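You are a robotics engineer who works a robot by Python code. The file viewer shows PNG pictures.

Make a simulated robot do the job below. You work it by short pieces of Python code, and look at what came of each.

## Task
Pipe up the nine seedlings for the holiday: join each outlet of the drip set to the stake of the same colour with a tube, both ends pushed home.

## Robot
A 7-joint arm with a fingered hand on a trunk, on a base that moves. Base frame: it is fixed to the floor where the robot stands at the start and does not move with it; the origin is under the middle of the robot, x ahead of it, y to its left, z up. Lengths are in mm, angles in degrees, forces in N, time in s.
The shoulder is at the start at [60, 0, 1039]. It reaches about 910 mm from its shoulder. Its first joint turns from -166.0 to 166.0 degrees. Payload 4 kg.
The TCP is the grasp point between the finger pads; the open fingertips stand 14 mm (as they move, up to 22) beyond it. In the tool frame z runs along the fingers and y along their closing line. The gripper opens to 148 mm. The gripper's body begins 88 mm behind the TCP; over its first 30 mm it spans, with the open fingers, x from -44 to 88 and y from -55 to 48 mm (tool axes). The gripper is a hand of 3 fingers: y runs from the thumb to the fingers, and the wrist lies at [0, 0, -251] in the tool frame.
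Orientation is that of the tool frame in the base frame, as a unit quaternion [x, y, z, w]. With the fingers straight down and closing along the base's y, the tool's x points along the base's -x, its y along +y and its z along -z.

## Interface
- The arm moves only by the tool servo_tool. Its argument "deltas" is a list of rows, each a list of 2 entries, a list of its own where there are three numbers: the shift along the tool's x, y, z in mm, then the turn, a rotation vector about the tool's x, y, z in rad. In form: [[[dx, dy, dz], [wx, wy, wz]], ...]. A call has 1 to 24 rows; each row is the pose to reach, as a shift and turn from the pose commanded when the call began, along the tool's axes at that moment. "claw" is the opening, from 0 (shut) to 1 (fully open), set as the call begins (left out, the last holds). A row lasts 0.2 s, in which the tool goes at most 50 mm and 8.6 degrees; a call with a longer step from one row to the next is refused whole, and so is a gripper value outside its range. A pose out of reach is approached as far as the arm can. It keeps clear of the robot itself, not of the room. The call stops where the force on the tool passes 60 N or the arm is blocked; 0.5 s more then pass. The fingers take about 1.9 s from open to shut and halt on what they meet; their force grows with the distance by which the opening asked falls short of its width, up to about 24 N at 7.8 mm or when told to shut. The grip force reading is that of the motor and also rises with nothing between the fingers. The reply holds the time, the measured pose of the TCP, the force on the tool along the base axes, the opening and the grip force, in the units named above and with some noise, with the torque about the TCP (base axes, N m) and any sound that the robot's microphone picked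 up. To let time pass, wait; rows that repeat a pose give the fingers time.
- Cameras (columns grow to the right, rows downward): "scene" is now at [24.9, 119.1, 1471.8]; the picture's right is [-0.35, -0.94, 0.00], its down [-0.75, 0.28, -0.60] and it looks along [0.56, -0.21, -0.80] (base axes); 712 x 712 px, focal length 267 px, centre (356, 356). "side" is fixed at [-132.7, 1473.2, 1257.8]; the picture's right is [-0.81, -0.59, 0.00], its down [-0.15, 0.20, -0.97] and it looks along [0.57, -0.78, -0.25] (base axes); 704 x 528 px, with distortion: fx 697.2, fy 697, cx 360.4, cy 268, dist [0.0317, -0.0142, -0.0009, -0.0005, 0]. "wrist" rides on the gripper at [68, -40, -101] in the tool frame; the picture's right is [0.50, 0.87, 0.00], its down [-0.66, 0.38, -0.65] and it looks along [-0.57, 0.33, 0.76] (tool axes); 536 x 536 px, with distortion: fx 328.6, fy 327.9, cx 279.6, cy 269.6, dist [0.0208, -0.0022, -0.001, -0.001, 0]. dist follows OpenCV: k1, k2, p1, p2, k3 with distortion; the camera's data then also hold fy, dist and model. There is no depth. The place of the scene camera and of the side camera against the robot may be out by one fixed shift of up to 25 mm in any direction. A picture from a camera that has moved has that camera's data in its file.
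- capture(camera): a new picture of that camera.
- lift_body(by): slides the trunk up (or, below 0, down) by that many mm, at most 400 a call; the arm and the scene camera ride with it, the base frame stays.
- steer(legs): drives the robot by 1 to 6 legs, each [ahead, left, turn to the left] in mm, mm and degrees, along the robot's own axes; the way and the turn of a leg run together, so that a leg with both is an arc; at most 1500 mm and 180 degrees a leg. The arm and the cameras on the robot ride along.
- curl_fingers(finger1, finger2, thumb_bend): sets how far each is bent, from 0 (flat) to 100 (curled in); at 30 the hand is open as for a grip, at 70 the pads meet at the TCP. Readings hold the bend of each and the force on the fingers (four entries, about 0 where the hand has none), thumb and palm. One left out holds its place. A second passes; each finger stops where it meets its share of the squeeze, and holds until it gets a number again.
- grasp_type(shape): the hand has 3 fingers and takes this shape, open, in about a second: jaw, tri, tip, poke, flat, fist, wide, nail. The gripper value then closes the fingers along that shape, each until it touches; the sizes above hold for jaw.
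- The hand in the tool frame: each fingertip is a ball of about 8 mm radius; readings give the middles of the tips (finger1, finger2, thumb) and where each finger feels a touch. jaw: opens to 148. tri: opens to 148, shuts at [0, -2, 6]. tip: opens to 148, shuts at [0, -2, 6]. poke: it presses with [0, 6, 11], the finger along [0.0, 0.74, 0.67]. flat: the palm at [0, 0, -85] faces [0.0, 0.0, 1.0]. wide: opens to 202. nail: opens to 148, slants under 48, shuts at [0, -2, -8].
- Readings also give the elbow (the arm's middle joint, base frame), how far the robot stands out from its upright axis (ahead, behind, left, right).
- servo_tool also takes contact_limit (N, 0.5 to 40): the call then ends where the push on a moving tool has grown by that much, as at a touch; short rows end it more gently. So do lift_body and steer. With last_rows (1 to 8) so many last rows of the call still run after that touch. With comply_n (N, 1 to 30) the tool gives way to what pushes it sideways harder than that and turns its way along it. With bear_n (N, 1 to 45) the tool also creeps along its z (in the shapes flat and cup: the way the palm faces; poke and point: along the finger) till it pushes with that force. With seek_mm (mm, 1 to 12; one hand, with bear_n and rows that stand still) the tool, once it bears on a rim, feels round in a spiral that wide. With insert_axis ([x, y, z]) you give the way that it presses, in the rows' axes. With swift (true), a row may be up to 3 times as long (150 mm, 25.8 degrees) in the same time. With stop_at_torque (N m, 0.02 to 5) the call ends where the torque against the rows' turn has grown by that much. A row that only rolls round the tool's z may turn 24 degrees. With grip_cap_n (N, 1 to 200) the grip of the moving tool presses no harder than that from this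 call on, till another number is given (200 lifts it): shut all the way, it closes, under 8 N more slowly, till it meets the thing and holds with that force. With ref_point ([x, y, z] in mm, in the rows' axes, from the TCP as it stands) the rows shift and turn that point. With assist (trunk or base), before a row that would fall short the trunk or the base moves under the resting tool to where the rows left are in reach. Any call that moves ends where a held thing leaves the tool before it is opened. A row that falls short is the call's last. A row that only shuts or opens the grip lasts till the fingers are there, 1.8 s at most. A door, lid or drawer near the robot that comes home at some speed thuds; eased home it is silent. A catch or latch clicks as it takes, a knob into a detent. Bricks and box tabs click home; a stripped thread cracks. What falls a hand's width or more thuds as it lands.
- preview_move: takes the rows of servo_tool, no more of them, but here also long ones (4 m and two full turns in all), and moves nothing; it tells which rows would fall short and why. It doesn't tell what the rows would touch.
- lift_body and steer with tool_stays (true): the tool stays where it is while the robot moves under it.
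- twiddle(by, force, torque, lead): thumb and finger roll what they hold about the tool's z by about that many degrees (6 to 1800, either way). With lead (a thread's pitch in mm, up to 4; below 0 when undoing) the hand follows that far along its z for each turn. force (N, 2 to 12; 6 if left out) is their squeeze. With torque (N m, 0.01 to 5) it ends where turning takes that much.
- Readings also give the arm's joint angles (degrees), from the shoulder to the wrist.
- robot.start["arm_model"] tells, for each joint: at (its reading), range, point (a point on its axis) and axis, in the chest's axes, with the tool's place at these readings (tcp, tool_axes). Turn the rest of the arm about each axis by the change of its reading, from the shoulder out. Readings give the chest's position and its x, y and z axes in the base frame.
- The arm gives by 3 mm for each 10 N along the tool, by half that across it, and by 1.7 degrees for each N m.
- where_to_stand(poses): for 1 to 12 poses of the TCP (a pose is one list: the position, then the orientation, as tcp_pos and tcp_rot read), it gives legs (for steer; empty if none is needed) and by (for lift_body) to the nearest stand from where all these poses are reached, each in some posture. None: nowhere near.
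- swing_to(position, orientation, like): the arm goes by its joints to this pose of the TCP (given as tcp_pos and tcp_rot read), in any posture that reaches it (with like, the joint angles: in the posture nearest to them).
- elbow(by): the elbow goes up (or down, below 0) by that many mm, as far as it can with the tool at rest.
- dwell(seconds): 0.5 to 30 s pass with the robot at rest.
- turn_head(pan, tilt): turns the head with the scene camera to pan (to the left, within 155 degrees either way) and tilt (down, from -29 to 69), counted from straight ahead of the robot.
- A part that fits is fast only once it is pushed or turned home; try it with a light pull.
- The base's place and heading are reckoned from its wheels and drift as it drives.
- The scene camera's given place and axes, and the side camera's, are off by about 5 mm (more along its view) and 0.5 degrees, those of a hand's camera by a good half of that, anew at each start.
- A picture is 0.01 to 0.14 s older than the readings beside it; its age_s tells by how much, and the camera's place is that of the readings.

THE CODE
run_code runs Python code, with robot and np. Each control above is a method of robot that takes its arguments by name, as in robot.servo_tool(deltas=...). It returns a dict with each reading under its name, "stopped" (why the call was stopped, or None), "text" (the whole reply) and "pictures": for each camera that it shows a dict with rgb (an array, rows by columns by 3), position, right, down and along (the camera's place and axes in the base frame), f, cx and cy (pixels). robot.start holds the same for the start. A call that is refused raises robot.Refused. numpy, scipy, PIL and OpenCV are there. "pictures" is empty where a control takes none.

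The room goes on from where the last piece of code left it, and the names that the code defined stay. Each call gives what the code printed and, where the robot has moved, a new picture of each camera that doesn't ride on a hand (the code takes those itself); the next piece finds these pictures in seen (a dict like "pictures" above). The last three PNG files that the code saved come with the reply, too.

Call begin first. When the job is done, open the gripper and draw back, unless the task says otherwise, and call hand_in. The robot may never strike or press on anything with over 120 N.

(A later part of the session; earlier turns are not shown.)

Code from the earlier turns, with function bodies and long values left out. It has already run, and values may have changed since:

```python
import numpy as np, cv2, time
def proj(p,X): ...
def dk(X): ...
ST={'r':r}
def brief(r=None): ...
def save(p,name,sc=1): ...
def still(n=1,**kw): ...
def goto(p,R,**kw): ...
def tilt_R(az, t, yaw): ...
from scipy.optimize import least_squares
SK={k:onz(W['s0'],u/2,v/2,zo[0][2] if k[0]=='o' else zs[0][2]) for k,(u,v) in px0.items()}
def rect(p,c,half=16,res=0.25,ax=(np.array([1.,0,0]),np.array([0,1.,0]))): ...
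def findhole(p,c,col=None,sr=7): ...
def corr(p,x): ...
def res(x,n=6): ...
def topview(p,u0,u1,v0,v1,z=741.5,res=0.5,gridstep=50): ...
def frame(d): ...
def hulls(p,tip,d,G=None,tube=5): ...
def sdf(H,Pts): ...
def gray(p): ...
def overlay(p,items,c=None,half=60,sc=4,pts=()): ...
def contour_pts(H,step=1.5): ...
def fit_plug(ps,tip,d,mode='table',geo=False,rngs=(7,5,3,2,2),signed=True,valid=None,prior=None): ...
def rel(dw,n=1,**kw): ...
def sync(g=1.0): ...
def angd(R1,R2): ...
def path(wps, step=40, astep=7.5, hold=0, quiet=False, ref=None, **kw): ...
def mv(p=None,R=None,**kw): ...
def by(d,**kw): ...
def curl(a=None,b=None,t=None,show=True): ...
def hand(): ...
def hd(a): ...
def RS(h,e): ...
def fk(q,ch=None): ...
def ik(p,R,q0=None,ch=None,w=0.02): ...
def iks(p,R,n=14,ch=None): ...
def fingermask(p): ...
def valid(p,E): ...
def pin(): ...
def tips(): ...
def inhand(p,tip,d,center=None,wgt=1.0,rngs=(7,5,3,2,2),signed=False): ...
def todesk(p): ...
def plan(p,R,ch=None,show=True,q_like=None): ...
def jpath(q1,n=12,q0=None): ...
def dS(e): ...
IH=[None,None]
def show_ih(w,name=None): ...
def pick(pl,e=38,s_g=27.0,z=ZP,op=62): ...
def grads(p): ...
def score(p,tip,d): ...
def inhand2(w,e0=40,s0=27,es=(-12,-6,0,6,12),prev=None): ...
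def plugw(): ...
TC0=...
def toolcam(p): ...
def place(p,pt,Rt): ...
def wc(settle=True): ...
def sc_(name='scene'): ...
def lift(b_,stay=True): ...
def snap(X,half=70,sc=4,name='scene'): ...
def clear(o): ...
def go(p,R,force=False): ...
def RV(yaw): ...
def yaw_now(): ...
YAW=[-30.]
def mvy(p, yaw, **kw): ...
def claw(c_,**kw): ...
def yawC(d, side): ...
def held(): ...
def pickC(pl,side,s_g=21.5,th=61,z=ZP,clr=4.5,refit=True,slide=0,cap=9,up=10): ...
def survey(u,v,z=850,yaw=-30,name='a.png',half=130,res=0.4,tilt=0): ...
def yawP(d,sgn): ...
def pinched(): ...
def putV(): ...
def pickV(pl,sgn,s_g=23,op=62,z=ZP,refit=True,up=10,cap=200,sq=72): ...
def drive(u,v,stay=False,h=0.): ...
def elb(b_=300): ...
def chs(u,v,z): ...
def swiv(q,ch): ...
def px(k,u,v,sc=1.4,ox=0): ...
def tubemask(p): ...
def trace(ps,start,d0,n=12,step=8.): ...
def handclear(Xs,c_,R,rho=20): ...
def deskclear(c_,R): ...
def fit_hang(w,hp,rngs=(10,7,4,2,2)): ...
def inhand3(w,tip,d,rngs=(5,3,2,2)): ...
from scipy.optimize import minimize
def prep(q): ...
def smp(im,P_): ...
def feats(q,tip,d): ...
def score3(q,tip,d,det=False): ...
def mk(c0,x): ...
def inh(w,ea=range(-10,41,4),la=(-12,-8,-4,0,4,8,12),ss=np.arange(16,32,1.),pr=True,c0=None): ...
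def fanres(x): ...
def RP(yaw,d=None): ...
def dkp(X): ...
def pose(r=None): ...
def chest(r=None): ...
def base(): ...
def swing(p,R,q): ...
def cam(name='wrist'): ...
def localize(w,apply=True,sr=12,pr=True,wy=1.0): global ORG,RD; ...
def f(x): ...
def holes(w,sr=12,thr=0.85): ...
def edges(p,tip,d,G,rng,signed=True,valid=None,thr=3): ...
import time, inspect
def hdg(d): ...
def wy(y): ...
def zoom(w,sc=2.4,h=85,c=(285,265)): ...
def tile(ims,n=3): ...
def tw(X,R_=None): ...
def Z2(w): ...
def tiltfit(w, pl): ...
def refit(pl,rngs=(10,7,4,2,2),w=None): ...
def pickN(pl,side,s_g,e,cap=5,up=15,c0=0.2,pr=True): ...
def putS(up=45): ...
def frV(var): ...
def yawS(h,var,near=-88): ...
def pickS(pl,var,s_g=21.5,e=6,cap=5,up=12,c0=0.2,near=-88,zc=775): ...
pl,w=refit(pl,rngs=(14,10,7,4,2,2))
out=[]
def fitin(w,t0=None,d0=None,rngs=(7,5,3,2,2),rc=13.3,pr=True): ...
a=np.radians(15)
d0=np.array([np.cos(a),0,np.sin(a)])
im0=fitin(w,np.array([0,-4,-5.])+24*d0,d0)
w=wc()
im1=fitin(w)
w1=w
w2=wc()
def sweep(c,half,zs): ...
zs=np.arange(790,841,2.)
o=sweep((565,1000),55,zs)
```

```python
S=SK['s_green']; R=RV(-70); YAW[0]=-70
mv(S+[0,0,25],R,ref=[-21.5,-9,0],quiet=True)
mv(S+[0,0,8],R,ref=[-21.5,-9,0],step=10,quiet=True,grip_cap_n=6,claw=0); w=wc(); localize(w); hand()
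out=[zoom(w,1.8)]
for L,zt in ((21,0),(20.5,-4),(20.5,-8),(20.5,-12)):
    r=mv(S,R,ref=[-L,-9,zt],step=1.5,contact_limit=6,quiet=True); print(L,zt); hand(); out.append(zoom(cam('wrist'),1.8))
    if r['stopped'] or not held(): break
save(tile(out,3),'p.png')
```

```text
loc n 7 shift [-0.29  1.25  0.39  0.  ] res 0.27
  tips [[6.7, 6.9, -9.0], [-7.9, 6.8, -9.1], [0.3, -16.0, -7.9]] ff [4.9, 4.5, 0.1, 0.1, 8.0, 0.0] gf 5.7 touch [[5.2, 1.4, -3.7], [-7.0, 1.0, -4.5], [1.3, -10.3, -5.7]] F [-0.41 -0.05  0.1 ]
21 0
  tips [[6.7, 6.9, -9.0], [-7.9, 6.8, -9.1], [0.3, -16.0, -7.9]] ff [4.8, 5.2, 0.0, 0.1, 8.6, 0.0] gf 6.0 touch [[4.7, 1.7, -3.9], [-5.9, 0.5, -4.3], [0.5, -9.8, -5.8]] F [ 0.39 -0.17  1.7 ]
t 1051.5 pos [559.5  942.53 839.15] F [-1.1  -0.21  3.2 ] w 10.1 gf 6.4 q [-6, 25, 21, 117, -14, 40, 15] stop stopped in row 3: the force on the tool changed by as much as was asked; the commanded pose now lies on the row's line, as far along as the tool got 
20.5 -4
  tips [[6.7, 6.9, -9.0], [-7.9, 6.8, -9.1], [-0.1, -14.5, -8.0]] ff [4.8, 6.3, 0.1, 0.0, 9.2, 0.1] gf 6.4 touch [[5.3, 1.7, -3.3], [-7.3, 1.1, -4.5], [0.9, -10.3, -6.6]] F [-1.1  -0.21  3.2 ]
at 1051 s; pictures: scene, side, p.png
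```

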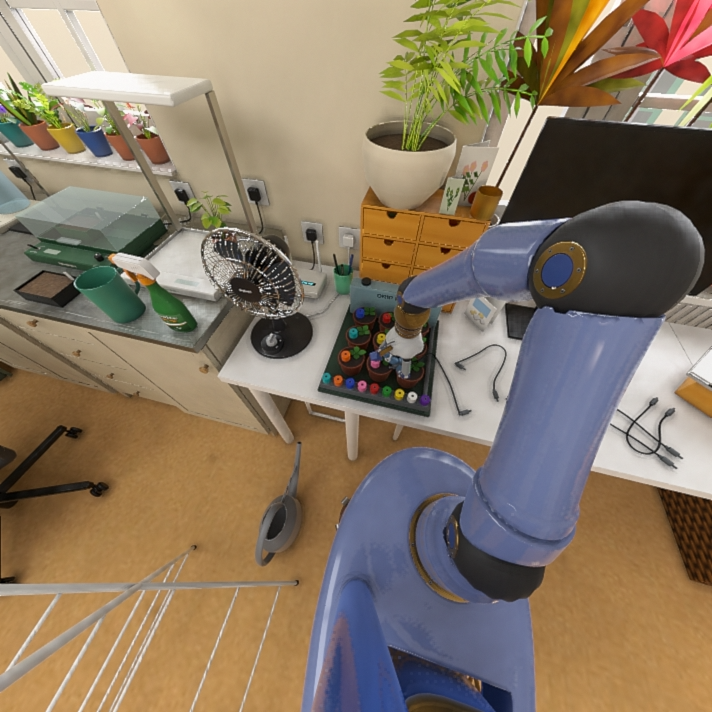

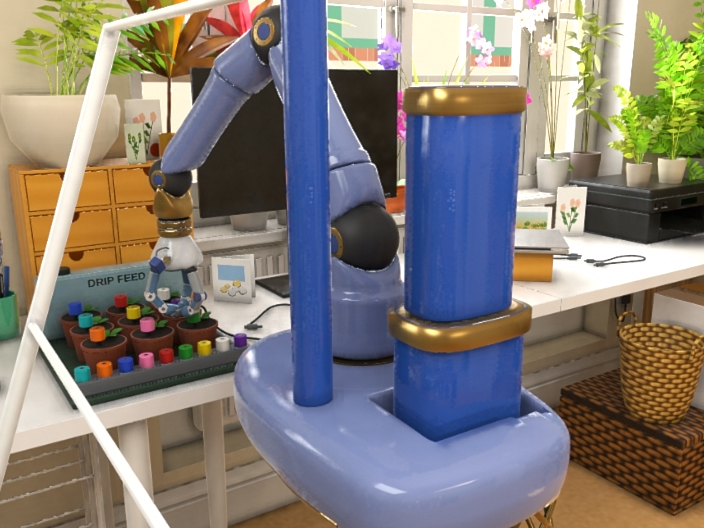

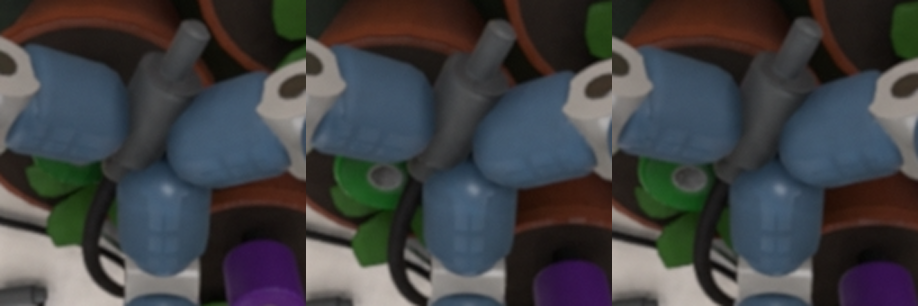

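```python
still(3,claw=0,grip_cap_n=3.5); hand()
out=[zoom(cam('wrist'),1.8)]
for L,zt in ((20.5,-3),(20.5,-5),(20.5,-7),(20.5,-9),(20.5,-11)):
    r=mv(S,R,ref=[-L,-9,zt],step=1.0,contact_limit=10,quiet=True); print(L,zt,pose()[0]); hand(); out.append(zoom(cam('wrist'),1.8))
    if r['stopped'] or not held() or dk(r['contact_force'])[2]>12: break
save(tile(out,3),'p.png')
```

```text
tips [[6.7, 6.9, -9.0], [-7.9, 6.8, -9.1], [-0.1, -14.5, -8.0]] ff [4.2, 5.1, 0.0, 0.0, 7.9, 0.1] gf 4.1 touch [[5.3, 2.7, -4.7], [-7.0, 0.8, -5.6], [0.3, -9.6, -6.0]] F [0.  0.  3.1]
20.5 -3 [558.63 942.83 837.15]
  tips [[7.8, 7.2, -8.9], [-7.7, 7.5, -10.1], [-0.1, -14.5, -8.0]] ff [2.7, 8.0, 0.0, 0.1, 7.5, 0.1] gf 3.5 touch [[6.4, 2.5, -4.7], [-7.9, 2.3, -4.8], [0.1, -9.9, -6.1]] F [0.47 0.18 5.9 ]
20.5 -5 [560.49 943.01 835.85]
  tips [[7.8, 7.2, -8.9], [-7.7, 7.5, -10.1], [-0.1, -14.5, -8.0]] ff [2.7, 8.3, 0.1, 0.0, 8.9, 0.1] gf 3.6 touch [[5.3, 0.7, -3.9], [-7.2, 0.6, -4.8], [0.1, -9.9, -6.0]] F [-1.57  2.4   7.9 ]
20.5 -7 [559.63 942.47 832.35]
  tips [[7.8, 7.2, -8.9], [-8.0, 8.3, -10.1], [-0.1, -14.5, -8.0]] ff [3.6, 4.6, 0.1, 0.0, 7.9, 0.1] gf 3.7 touch [[5.9, 1.4, -3.2], [-6.6, 1.4, -7.8], [-0.6, -9.8, -6.7]] F [-0.78  2.59  4.1 ]
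20.5 -9 [559.23 941.56 830.55]
  tips [[7.8, 7.2, -8.9], [-7.3, 7.0, -9.9], [-0.1, -14.5, -8.0]] ff [3.7, 4.6, 0.0, 0.0, 7.2, 0.0] gf 3.4 touch [[6.0, 2.2, -3.6], [-7.4, 1.2, -10.4], [0.0, -10.1, -6.7]] F [-0.38  2.1   4.6 ]
20.5 -11 [560.39 941.05 827.75]
  tips [[7.8, 7.2, -8.9], [-7.3, 7.0, -9.9], [-0.1, -14.5, -8.0]] ff [3.8, 3.3, 0.1, 0.1, 6.1, 0.0] gf 3.3 touch [[6.0, 2.0, -2.1], [-5.4, 2.2, -10.6], [0.7, -10.3, -7.8]] F [-0.23  2.27  3.2 ]
at 1058 s; pictures: scene, side, p.png
```

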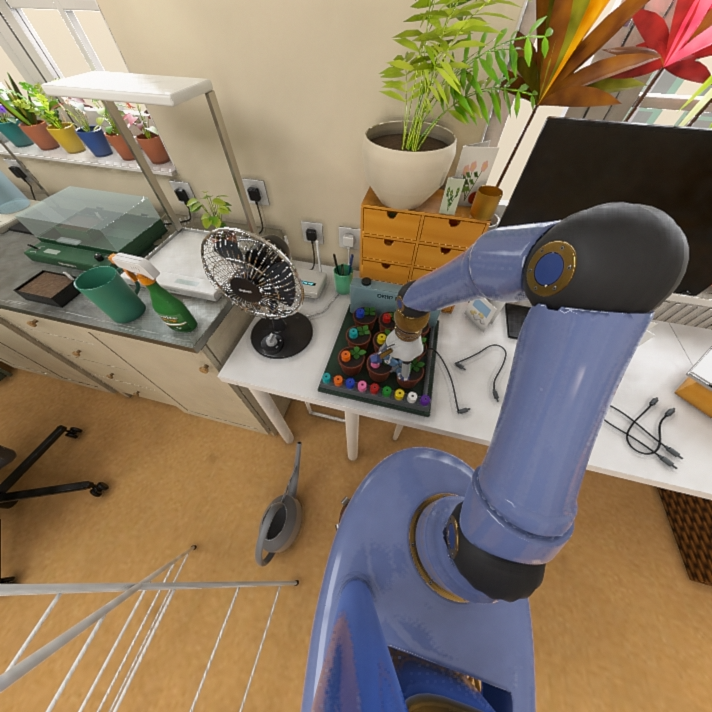

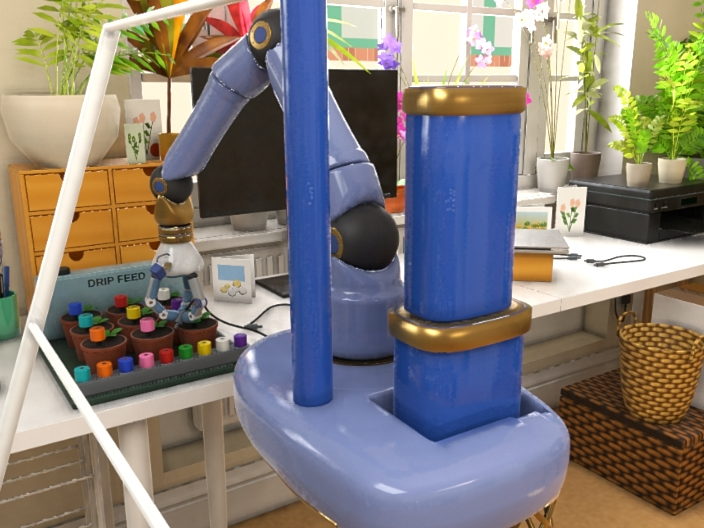

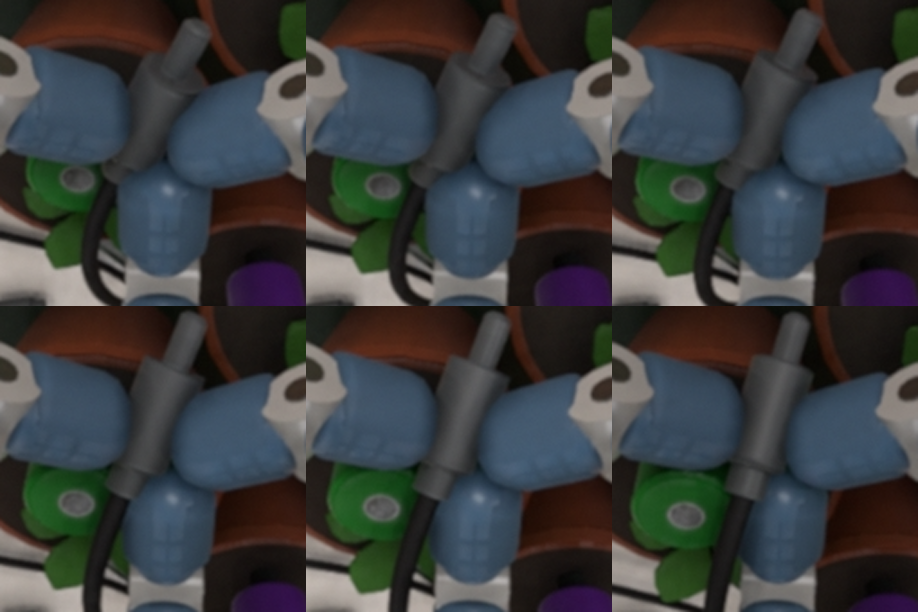

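```python
out=[]
for L,zt in ((20.5,-13),(20.0,-15)):
    r=mv(S,R,ref=[-L,-9,zt],step=1.0,contact_limit=6,quiet=True); print(L,zt,pose()[0]); hand(); out.append(zoom(cam('wrist'),1.8,100,(285,245)))
    if r['stopped'] or not held() or dk(r['contact_force'])[2]>12: break
still(2,claw=0,grip_cap_n=7)
mv(S+[0,0,0],R,ref=[-24,-10,-12],step=3,quiet=True); by([0,0,40],step=8,quiet=True)
w=wc(); hand(); a=np.radians(55); d0=np.array([np.cos(a),-0.1,np.sin(a)])
out.append(zoom(w,1.8,100,(285,245))); out.append(fitin(w,np.array([0,-3,-7.])+25*d0,d0))
save(tile(out,4),'p.png')
```

```text
20.5 -13 [561.21 941.69 824.65]
  tips [[9.2, 8.1, -9.3], [-7.9, 8.5, -10.3], [-0.1, -14.5, -8.0]] ff [3.5, 3.3, 0.0, 0.0, 5.5, 0.0] gf 3.7 touch [[6.2, 1.6, -3.2], [-6.4, 1.9, -10.5], [0.9, -9.0, -8.5]] F [1.77 1.54 0.  ]
20.0 -15 [558.62 940.9  822.55]
  tips [[8.4, 7.9, -8.3], [-8.3, 7.6, -8.9], [-0.1, -14.5, -8.0]] ff [3.4, 3.3, 0.0, 0.0, 5.4, 0.0] gf 3.3 touch [[6.5, 3.0, -4.3], [-6.4, 1.8, -11.9], [1.0, -9.4, -7.5]] F [ 0.62  2.28 -0.3 ]
  tips [[8.0, 8.1, -8.8], [-7.0, 7.4, -9.9], [-0.1, -14.5, -8.0]] ff [6.0, 5.3, 0.0, 0.1, 8.9, 0.0] gf 6.9 touch [[5.2, 2.9, -6.4], [-5.9, 1.6, -11.2], [1.0, -9.8, -8.1]] F [ 0.11  0.26 -0.4 ]
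inhand tip [ 26.73 -10.12  -2.93] d [ 0.83 -0.18  0.54] a 32.5 s [21.8 34.7 24.1] r [15.5 17.1 13.6] (0.24, [64])
at 1069 s; pictures: scene, side, p.png
```

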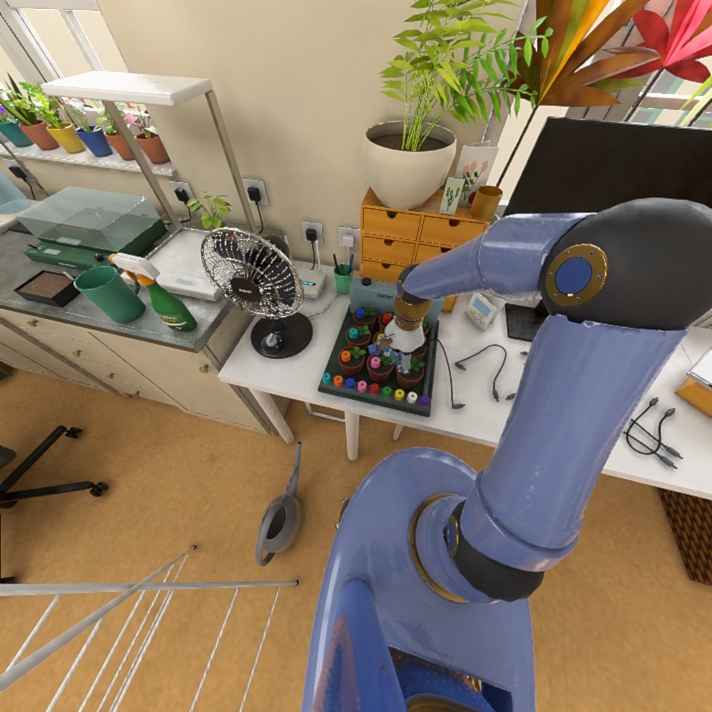

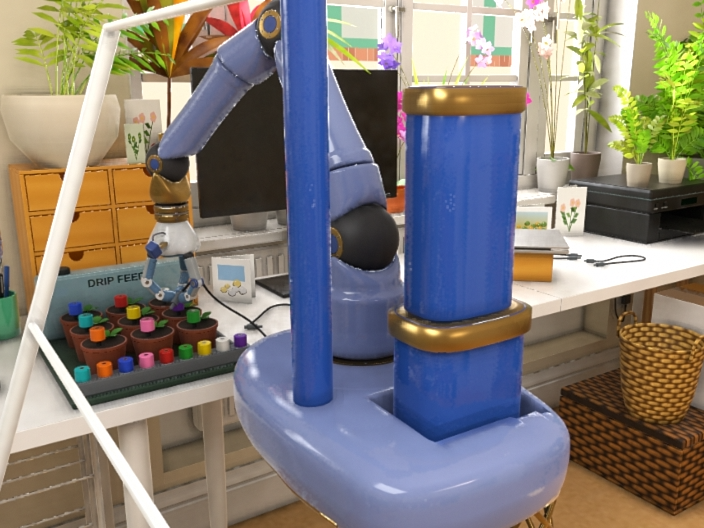

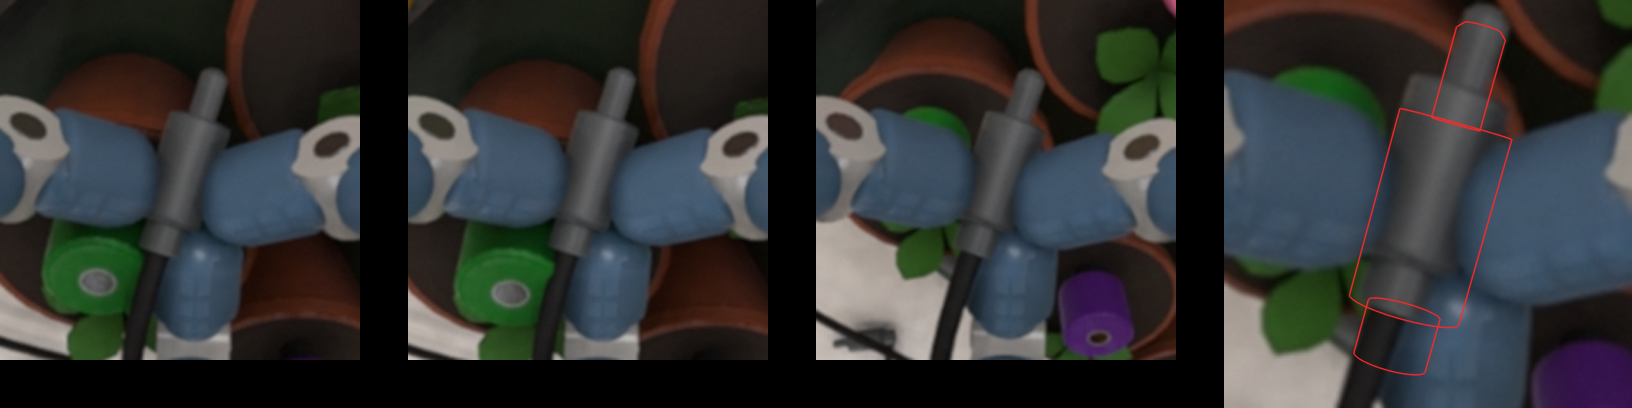

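```python
def mk5(x):
    a,b=np.radians(x[0]),np.radians(x[1]); d=np.array([np.cos(a)*np.cos(b),np.cos(a)*np.sin(b),np.sin(a)])
    e1=np.array([-np.sin(b),np.cos(b),0]); e2=np.cross(d,e1)
    return np.array([0,0,-8.5])+x[2]*d+x[3]*e1+x[4]*e2,d
def inh5(w,var=0,aa=range(20,76,6),rc=12.8,pr=True,x0=None):
    q=prep(toolcam(w)); T=tips()
    def pri(t_,d_):
        X=T-t_; return (np.linalg.norm(X-np.outer(X@d_,d_),axis=1)-rc)
    def cost(x):
        t_,d_=mk5(x); return -score3(q,t_,d_)+0.06*(pri(t_,d_)**2).sum()
    C=[]
    if x0 is None:
        for a_ in aa:
            for b_ in (np.arange(-24,7,5) if var==0 else np.arange(-66,-35,5)):
                so=least_squares(lambda y:np.r_[pri(*mk5((a_,b_,25,*y))),0.1*y],np.zeros(2),max_nfev=6)
                for s_ in np.arange(19,33,1.):
                    x=np.r_[a_,b_,s_,so.x]; C.append((cost(x),x))
        C.sort(key=lambda z:z[0]); C=C[:6]
    else: C=[(0,np.array(x0)+[da,0,ds,0,0]) for da,ds in ((0,0),(5,0),(-5,0),(0,1.5),(0,-1.5))]
    out=[]
    for c_,x in C:
        so=minimize(cost,x,method='Nelder-Mead',options=dict(initial_simplex=np.vstack([x,x+np.diag([3.,3,0.6,0.6,0.8])]),xatol=0.05,fatol=1e-3,maxfev=260)); out.append((so.fun,so.x))
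    out.sort(key=lambda z:z[0]); f_,x=out[0]; IH[:]=mk5(x); ST['ih']=x
    if pr: print('inhand tip',IH[0],'d',IH[1],'x',x,'score',round(-f_,2),np.round(score3(q,*IH,det=True),2),'r',(pri(*IH)+rc).round(1),'alts',[(round(-f,2),round(y[0])) for f,y in out[1:4]])
    return overlay(q,[IH],c=(295,240),half=68,sc=3)
t0=time.time(); im=inh5(w); print(time.time()-t0); save(im,'p.png',2)
```

```text
inhand tip [22.83 -6.27 10.91] d [ 0.64 -0.12  0.76] x [ 49.07 -10.23  30.11  -2.12  -5.1 ] score 3.43 [1.37 1.28 0.32 0.17 0.18 0.22] r [11.5 13.2 12.7] alts [(np.float64(3.43), 49), (np.float64(2.9), 28), (np.float64(2.89), 28)]
10.896859169006348
at 1069 s; pictures: p.png
```

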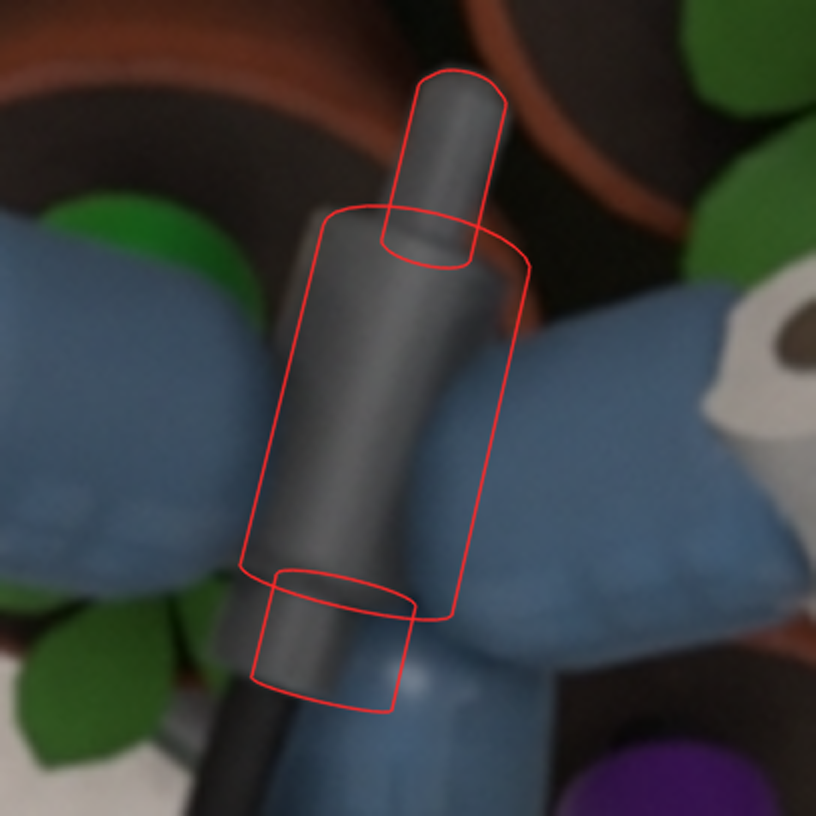

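```python
im=cv2.GaussianBlur(w['rgb'].astype(np.float32),(0,0),0.7)
for nm,(x,y) in dict(body=(290,235),bodyedge=(279,215),rightedge=(308,218),spig=(301,196),boot=(275,277),tube=(266,295),soil=(285,200),finger=(320,255),fingerdark=(300,250),tray=(315,205)).items(): print(nm,im[y,x].round())
def plugm(rgb):
    im=cv2.GaussianBlur(rgb.astype(np.float32),(0,0),0.7); L=im.mean(2)
    a=(im[...,0]-im[...,2])/(L+10); b=(im[...,1]-0.5*(im[...,0]+im[...,2]))/(L+10)
    g=np.exp(-0.5*(((a-0.0)/0.085)**2+(b/0.06)**2))
    return g*np.clip((L-32)/10,0,1)*np.clip((140-L)/20,0,1),np.clip((-a-0.15)/0.1,0,1)
m,bl=plugm(w['rgb'])
save(np.hstack([zoom(w,4,70,(295,240)),zoom({'rgb':(np.stack([m,m,np.maximum(m,bl)],-1)*255).astype(np.uint8)},4,70,(295,240))]),'p.png')
```

```text
body [91. 93. 93.]
bodyedge [66. 63. 60.]
rightedge [51. 49. 50.]
spig [84. 83. 84.]
boot [83. 83. 84.]
tube [29. 28. 27.]
soil [38. 32. 28.]
finger [ 66.  86. 105.]
fingerdark [51. 69. 86.]
tray [12. 11.  7.]
at 1069 s; pictures: p.png
```

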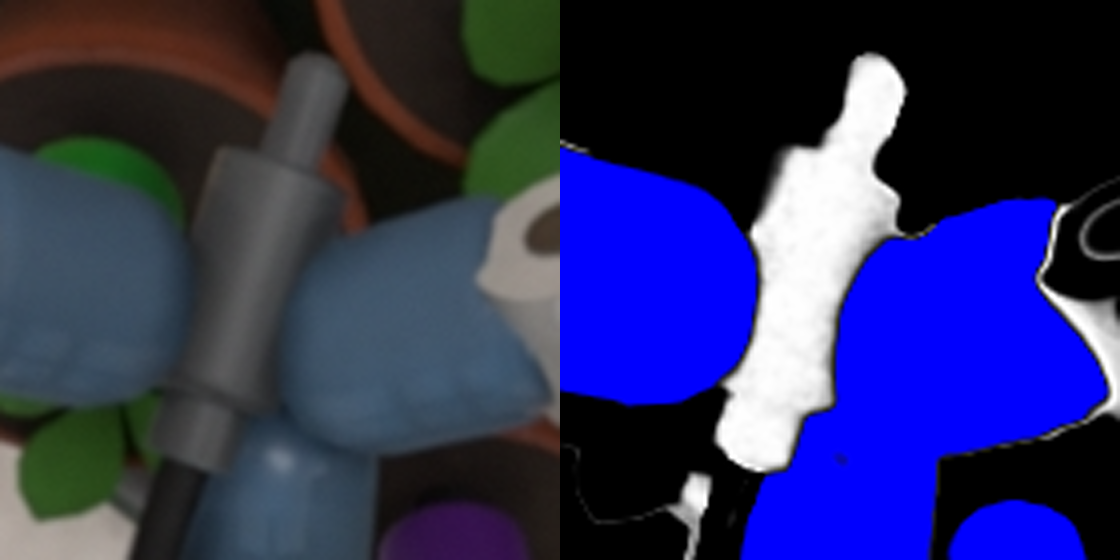

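```python
def inhm(w,x0s=None,rc=12.8,pr=True,var=0):
    q=toolcam(w); T=tips(); m,bl=plugm(w['rgb'])
    ys,xs=np.mgrid[160:310:2,235:340:2]; G=np.stack([xs.ravel(),ys.ravel()],1).astype(float)
    mm=m[ys,xs].ravel(); bb=cv2.dilate(bl,np.ones((3,3)))[ys,xs].ravel()
    # finger 2 (behind the plug) counts as background
    f2=proj(q,T[1]); behind=(G[:,1]>f2[1]-4)&(np.abs(G[:,0]-f2[0])<22)
    wt=np.where(behind,1-0.5*bb,1-0.97*bb)
    def pri(t_,d_):
        X=T-t_; return (np.linalg.norm(X-np.outer(X@d_,d_),axis=1)-rc)
    def run(x,sgs,n=7):
        for sg in sgs:
            s0=sdf(hulls(q,*mk5(x),tube=0),G); k=(np.abs(s0)<3*sg+4); Gk=G[k]
            def f(y):
                t_,d_=mk5(y); s_=sdf(hulls(q,t_,d_,tube=0),Gk)
                return np.r_[(1/(1+np.exp(np.clip(s_/sg,-30,30)))-mm[k])*wt[k],0.6*pri(t_,d_)]
            x=least_squares(f,x,jac=lambda y:(lambda f0:np.stack([(f(y+e*h_)-f0)/h_ for e,h_ in zip(np.eye(5),(0.5,0.5,0.1,0.1,0.1))],1))(f(y)),max_nfev=n,x_scale=[4,4,1,1,1]).x
        s_=sdf(hulls(q,*mk5(x),tube=0),G); k=s_<10; e_=((((s_<0)-mm)*wt)[k]**2).sum()+0.36*(pri(*mk5(x))**2).sum()
        return e_,x
    if x0s is None: x0s=[(45,-12,26,-3,0)] if var==0 else [(45,-48,26,3,0)]
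    out=sorted([run(np.array(x,float),(2.5,1.2,0.7)) for x in x0s],key=lambda z:z[0]); e_,x=out[0]; IH[:]=mk5(x); ST['ih']=x; ST['ihe']=e_
    if pr: print('inhand tip',IH[0],'d',IH[1],'x',x,'err',round(e_,1),'r',(pri(*IH)+rc).round(1),'s',(-(T-IH[0])@IH[1]).round(1),[(round(f,1),round(y[0])) for f,y in out[1:]])
    return overlay(q,[IH],c=(295,240),half=68,sc=3)
t0=time.time(); im=inhm(w,[(45,-12,26,-3,0),(30,-12,26,-3,0),(60,-12,26,-3,0)]); print(time.time()-t0); save(im,'p.png',2)
```

```text
inhand tip [21.63 -5.18 12.62] d [ 0.72 -0.07  0.69] x [44.   -5.41 30.52 -3.12 -0.11] err 38.1 r [13.  10.8 11.3] s [25.5 37.  29.3] [(np.float64(38.4), 44), (np.float64(38.4), 44)]
0.8331131935119629
at 1069 s; pictures: p.png
```

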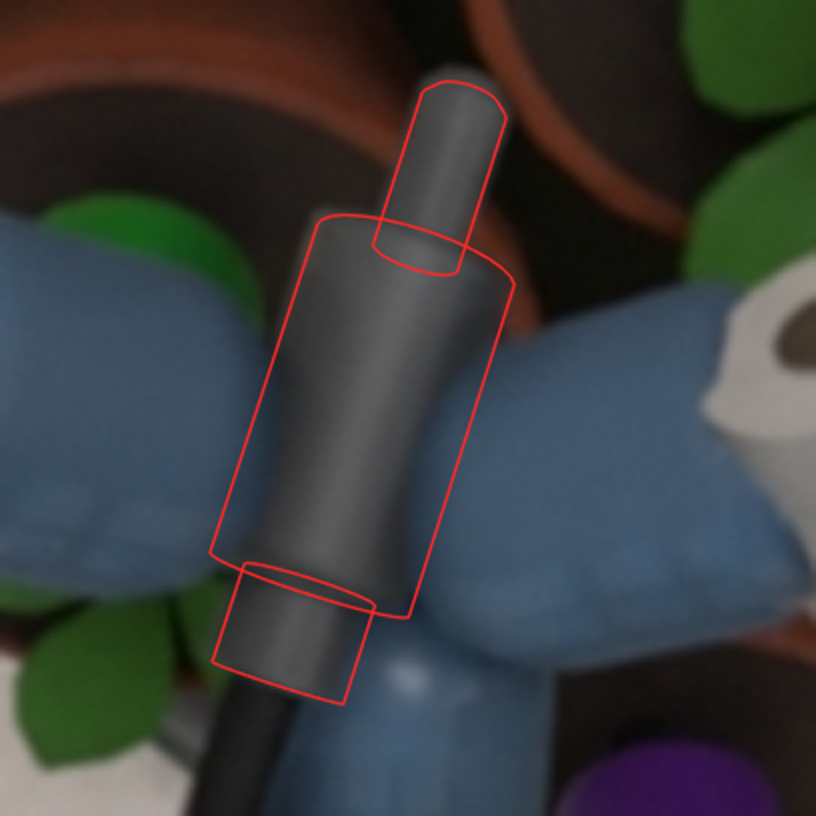

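```python
still(2,claw=0,grip_cap_n=12)
S=SK['s_teal']
mvy([620,1060,880],-10,quiet=True)
w=wc(); localize(w); im0=inhm(w,[ST['ih']]); hand()
R=RP(-10)
for X in (TC0['position'],[0,0,-251],[0,0,-95]): print(S+R@(np.array(X)-IH[0]))
q=plan(S-R@IH[0],R)
r=mv(S+[0,0,25],R,ref=IH[0],step=25)
w=wc(); localize(w,apply=False); im1=inhm(w,[ST['ih']]); hand()
save(tile([im0,im1,overlay(w,[],c=(295,240),half=68,sc=3,pts=[S])]),'p.png'); save(w,'w.png')
```

```text
loc n 2 shift [ 0.08 -0.41 -0.3   0.06] res 0.02
inhand tip [21.05 -4.12 13.35] d [ 0.65 -0.02  0.76] x [49.36 -1.76 30.36 -3.47 -1.83] err 28.3 r [11.6 10.9 11.2] s [26.5 36.1 29.8] []
  tips [[6.6, 7.5, -8.9], [-6.6, 5.9, -10.2], [-0.1, -14.5, -8.0]] ff [10.0, 8.8, 0.1, 0.1, 13.1, 0.1] gf 11.8 touch [[4.0, 2.5, -6.7], [-3.0, 2.8, -10.6], [0.7, -10.1, -8.2]] F [ 0.41  0.05 -1.5 ]
[ 528.72 1074.4   893.93]
[ 489.64 1117.84 1053.07]
[ 590.2  1103.27  934.7 ]
plan [-65  36 -21 108 -58  26  20] err 0.09 elbow [ 300.24  982.67 1280.24]
t 1077.3 pos [ 652.18 1094.08  888.04] F [-0.58  0.96 -0.4 ] w 8.8 gf 12.3 q [-42, 31, 8, 107, -71, 39, 24] stop None 
loc n 3 shift [ 1.12 -0.37  0.65  0.02] res 0.21
inhand tip [17.28 -0.77 18.27] d [ 0.5  -0.02  0.86] x [59.86 -1.78 31.83 -0.23 -1.52] err 129.6 r [ 9.   9.9 14.3] s [29.  35.7 31.2] []
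  tips [[6.6, 7.5, -8.9], [-6.3, 7.1, -9.2], [-0.1, -14.5, -8.0]] ff [10.0, 9.1, 0.0, 0.0, 13.1, 0.1] gf 11.8 touch [[3.7, 3.3, -6.6], [-3.0, 3.7, -10.6], [0.3, -10.3, -8.4]] F [ 1.18  0.56 -0.2 ]
at 1079 s; pictures: scene, side, p.png, w.png
```

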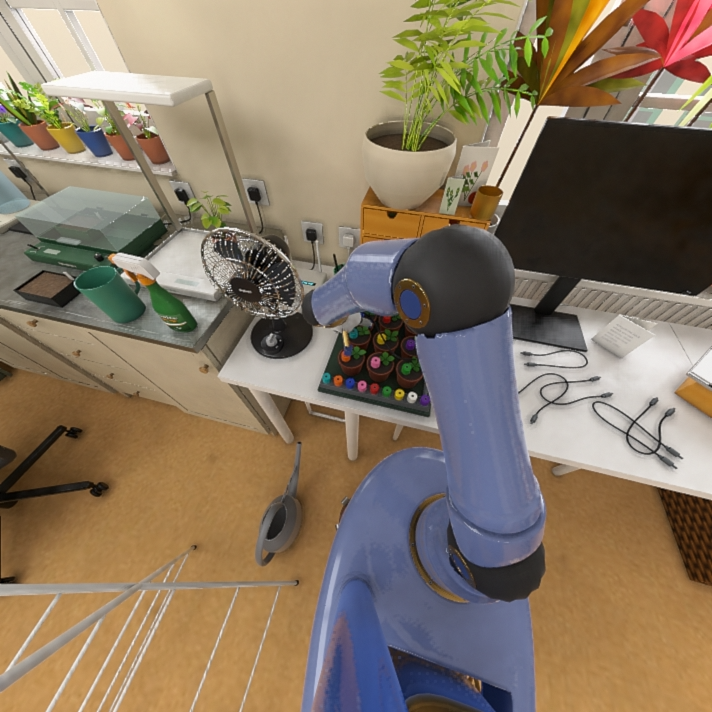

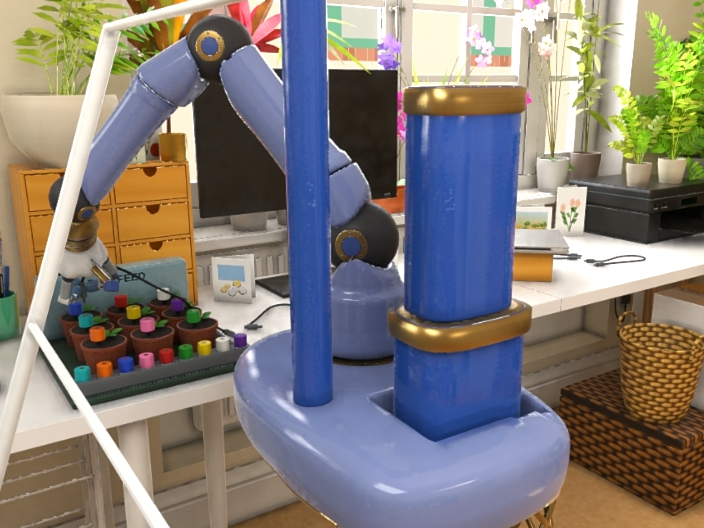

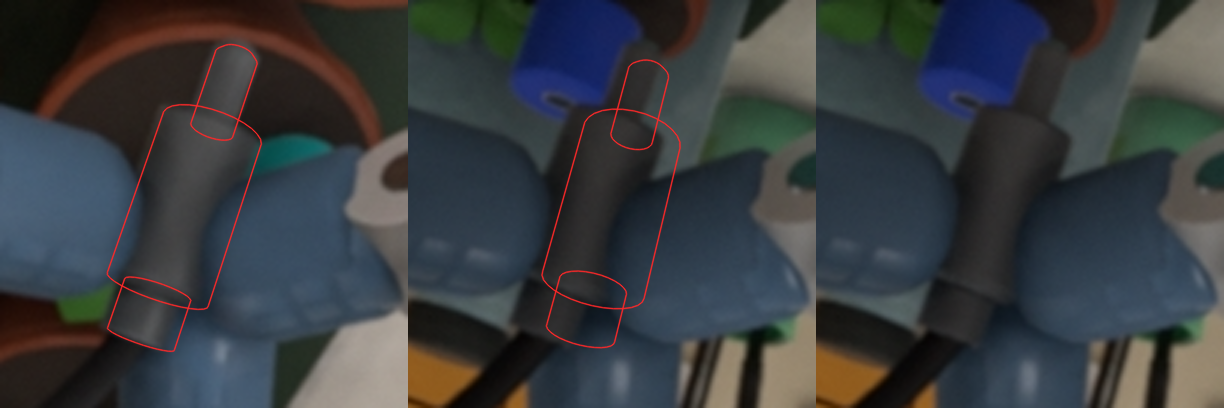

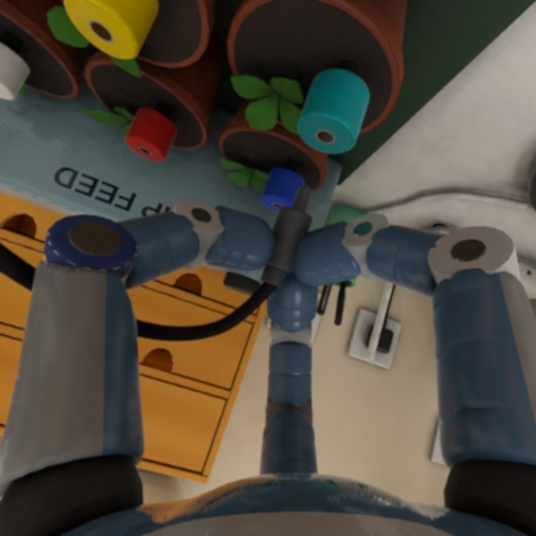

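```python
IH[:]=mk5((47,-4.5,30.7,-3.6,-1.0)); ST['ih']=np.array((47,-4.5,30.7,-3.6,-1.0)); print(IH)
localize(w); R=RP(-10)
mv(S+[0,0,3],R,ref=IH[0],step=8,quiet=True)
w=wc(); localize(w,apply=False)
def ov(w,S,sc=4,half=50):
    p,R_=w['tcp']; q=toolcam(w); im=overlay(q,[IH],c=proj(q,IH[0]-6*IH[1]),half=half,sc=sc)
    c=proj(q,IH[0]-6*IH[1]); x0=int(c[0]-half);y0=int(c[1]-half); u=(proj(w,S)-[x0,y0]+0.5)*sc-0.5
    cv2.drawMarker(im,(int(round(u[0])),int(round(u[1]))),(255,255,0),cv2.MARKER_CROSS,7,1); return im
def br(im,g=1.7): return np.clip(im.astype(float)*g,0,255).astype(np.uint8)
out=[br(ov(w,S))]
r=mv(S+[0,0,-6],R,ref=IH[0],step=0.8,contact_limit=2.0); print('tip',tw(IH[0])-S); hand()
w=wc(); out.append(br(ov(w,S)))
save(tile(out),'p.png')
```

```text
[array([21.32, -5.29, 13.27]), array([ 0.68, -0.05,  0.73])]
loc n 3 shift [ 1.12 -0.37  0.65  0.02] res 0.21
loc n 1 shift [ 0.88 -0.49  0.   -0.  ] res 0.0
t 1088.6 pos [ 650.19 1094.83  860.19] F [ 0.39 -1.03  0.5 ] w 8.5 gf 9.5 q [-45, 34, 5, 110, -81, 36, 37] stop stopped in row 8: the force on the tool changed by as much as was asked; the commanded pose now lies on the row's line, as far along as the tool got 
tip [-0.61 -0.22 -2.97]
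  tips [[6.0, 7.5, -8.2], [-6.3, 7.1, -9.2], [-0.8, -15.6, -7.3]] ff [8.8, 8.6, 0.1, 0.0, 11.7, 0.1] gf 9.5 touch [[2.9, 2.9, -7.0], [-3.1, 3.1, -9.3], [-0.4, -9.8, -8.3]] F [ 0.39 -1.03  0.5 ]
at 1089 s; pictures: scene, side, p.png
```

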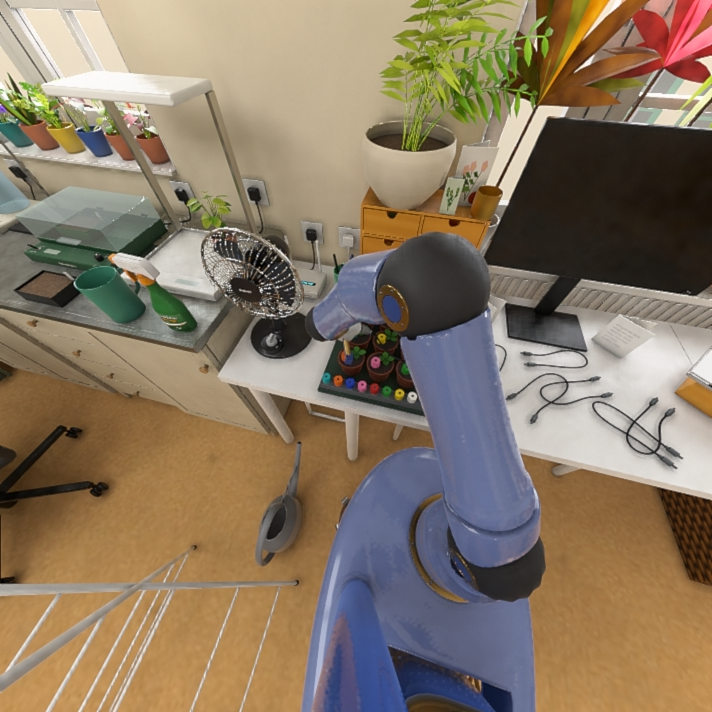

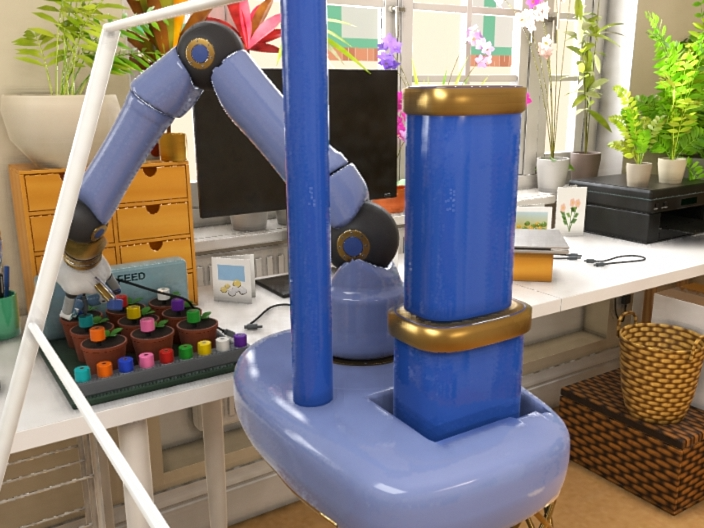

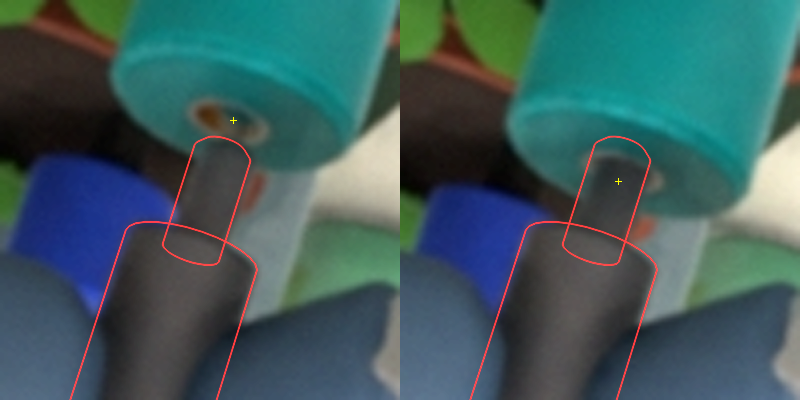

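```python
still(2,claw=0,grip_cap_n=18)
out=[]
for dz in (4.5,6,7.5,9,10.5,12,13.5):
    r=mv(S+[0,0,-dz],R,ref=IH[0],step=1.5,hold=1,quiet=True); F=dk(r['contact_force']); print(dz,'tip',tw(IH[0])-S,'F',F,r['finger forces'],r.get('sound'))
    if dz in (6,9,12,13.5): out.append(br(ov(wc(False),S)))
    if F[2]>18 or r['stopped']: break
out.append(br(ov(wc(),S))); print(r['text'])
save(tile(out),'p.png')
```

```text
4.5 tip [-0.03  0.02 -3.34] F [-0.39 -1.22  2.  ] [13.4, 12.7, 0.0, 0.1, 17.2, 0.0] None
6 tip [-0.46  0.6  -4.34] F [ 0.61 -1.59  3.1 ] [15.7, 15.2, 0.1, 0.0, 19.7, 0.0] None
7.5 tip [ 1.3  -0.65 -4.44] F [-0.17 -1.24  5.1 ] [16.8, 16.2, 0.0, 0.0, 20.3, 0.1] None
9 tip [ 0.78 -0.01 -6.05] F [ 0.72 -1.33  6.  ] [17.9, 17.3, 0.1, 0.0, 21.1, 0.1] None
10.5 tip [ 0.53 -0.37 -6.56] F [ 0.72 -1.87  8.4 ] [19.1, 18.6, 0.0, 0.1, 20.8, 0.0] None
12 tip [-0.24 -0.02 -7.56] F [-0.82 -0.1  10.  ] [19.3, 19.6, 0.1, 0.0, 21.0, 0.1] None
13.5 tip [  0.66  -1.22 -10.94] F [ 0.57 -0.64  8.  ] [19.8, 19.6, 0.0, 0.0, 20.8, 0.1] None
time_s: 1094.4
tcp_pos: [993.3, 787.2, 852.6]
tcp_rot: [0.251, 0.895, -0.068, 0.362]
contact_force: [0.3, -0.8, 8.0]
moment: [-0.01, 0.05, 0.02]
gripper_width: 7.7
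gripper_force: 18.2
shape: nail
bend: [75.0, 75.0, 60.0]
finger forces: [19.8, 19.6, 0.0, 0.0, 20.8, 0.1]
fingertips: [[6.0, 7.1, -10.1], [-6.3, 7.1, -9.2], [0.3, -13.8, -7.2]]
touch: [[1.8, 3.0, -6.2], [-1.4, 4.3, -8.9], [0.9, -9.7, -6.6]]
joint angles: [-45.5, 34.6, 4.0, 111.0, -84.0, 35.5, 40.7]
elbow: [655.2, 759.6, 1281.6]
joints allow a turn about the tool's z of: [130.0, -210.0]
trunk travel left (down, up): [-461.0, 129.0]
robot x, y, heading: [396.0, 691.4, -21.5]
stands out: [541.0, 301.0, 384.0, 316.0]
chest position: [396.2, 689.1, 1025.3]
chest axes: [[0.929, -0.3702, 0.0003], [0.3702, 0.929, 0.0001], [-0.0003, 0.0, 1.0]]
head pan, tilt: [14.9, 55.1]
at 1095 s; pictures: scene, side, p.png
```

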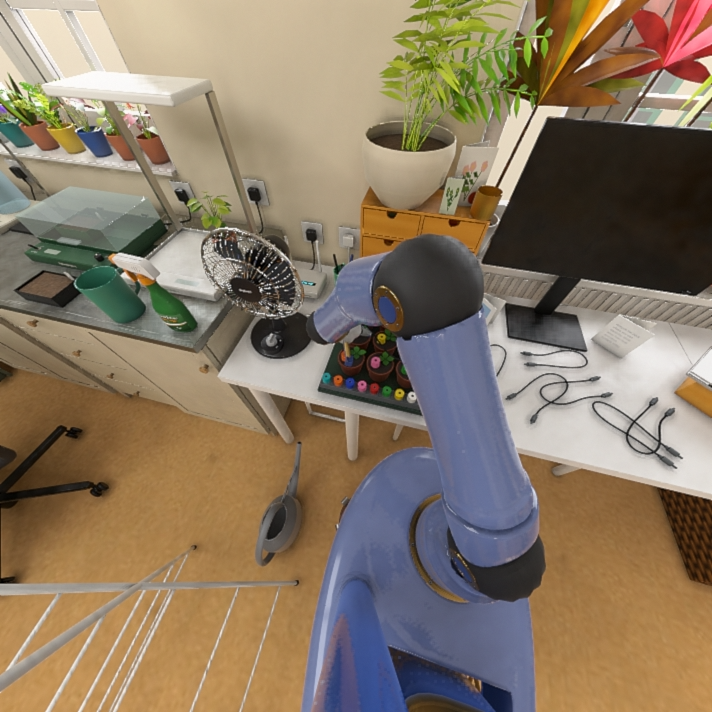

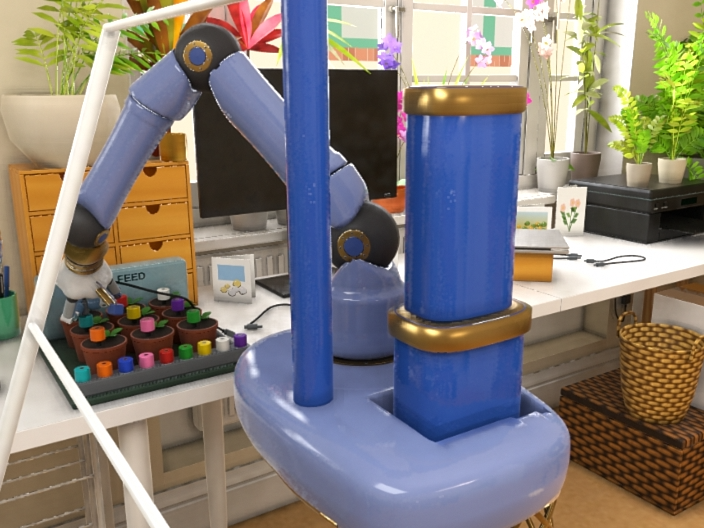

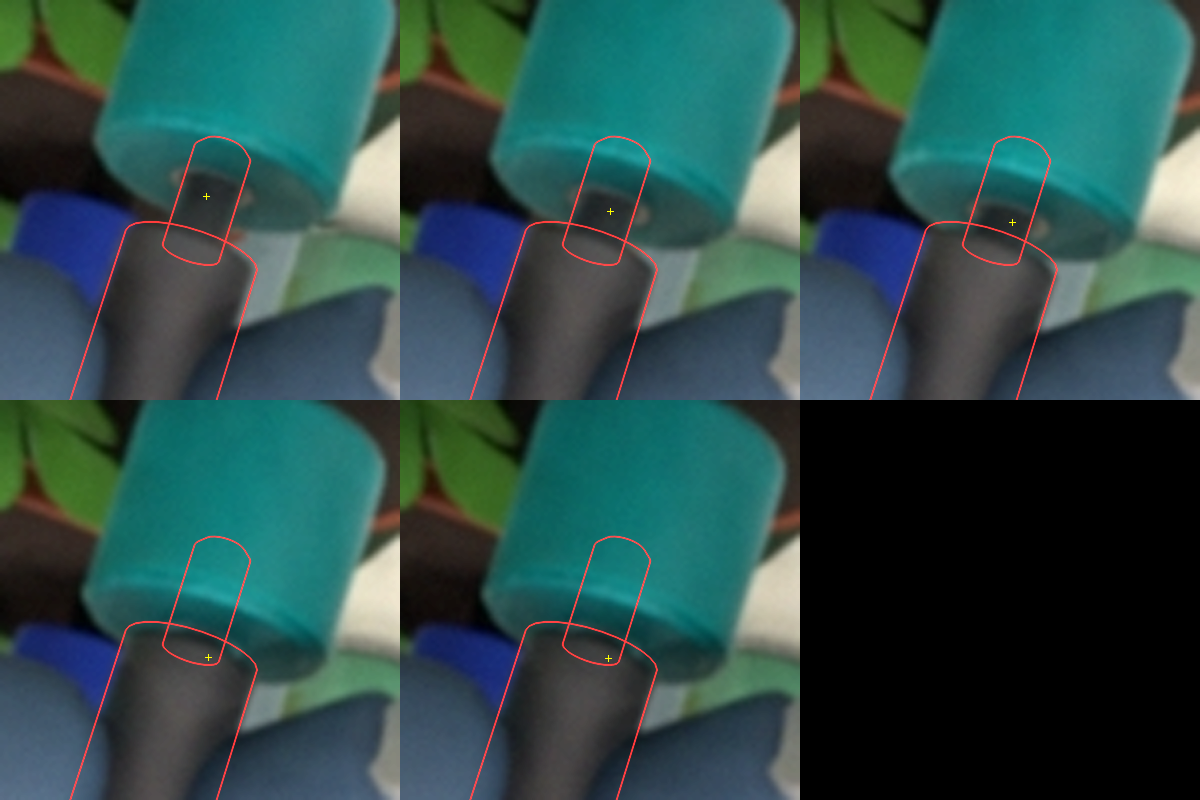

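```python
for dz in (15,16.5,18,13,10.5,9.5,8.5,10.8):
    r=mv(S+[0,0,-dz],R,ref=IH[0],step=1.5,hold=1,quiet=True); F=dk(r['contact_force']); print(dz,'tip',tw(IH[0])-S,'F',F,r['finger forces'],r.get('sound'))
    if dz in (18,8.5): out.append(br(ov(wc(False),S)))
    if F[2]>22 or F[2]<-5 or r['stopped']: break
save(tile(out[-2:]),'p.png')
```

```text
['heard: snap']
15 tip [ -0.41  -0.21 -11.76] F [-1.52 -1.33  6.6 ] [19.2, 19.4, 0.0, 0.0, 20.8, 0.1] None
16.5 tip [ -0.49   0.22 -11.05] F [-1.94 -1.92  9.9 ] [19.8, 19.9, 0.0, 0.0, 21.3, 0.1] None
18 tip [ -0.4    0.26 -11.25] F [-0.4 -0.9 13.6] [20.7, 20.9, 0.1, 0.0, 22.4, 0.0] None
13 tip [ -0.81   0.21 -10.85] F [-1.06 -1.15  2.7 ] [20.5, 18.6, 0.1, 0.1, 21.0, 0.0] None
10.5 tip [  0.34  -0.54 -10.95] F [-2.04 -2.5  -1.9 ] [17.2, 15.4, 0.0, 0.0, 20.4, 0.1] None
9.5 tip [  0.27  -0.5  -10.64] F [-1.19 -1.1  -5.2 ] [18.7, 15.6, 0.0, 0.0, 20.9, 0.1] None
at 1099 s; pictures: scene, side, p.png
```

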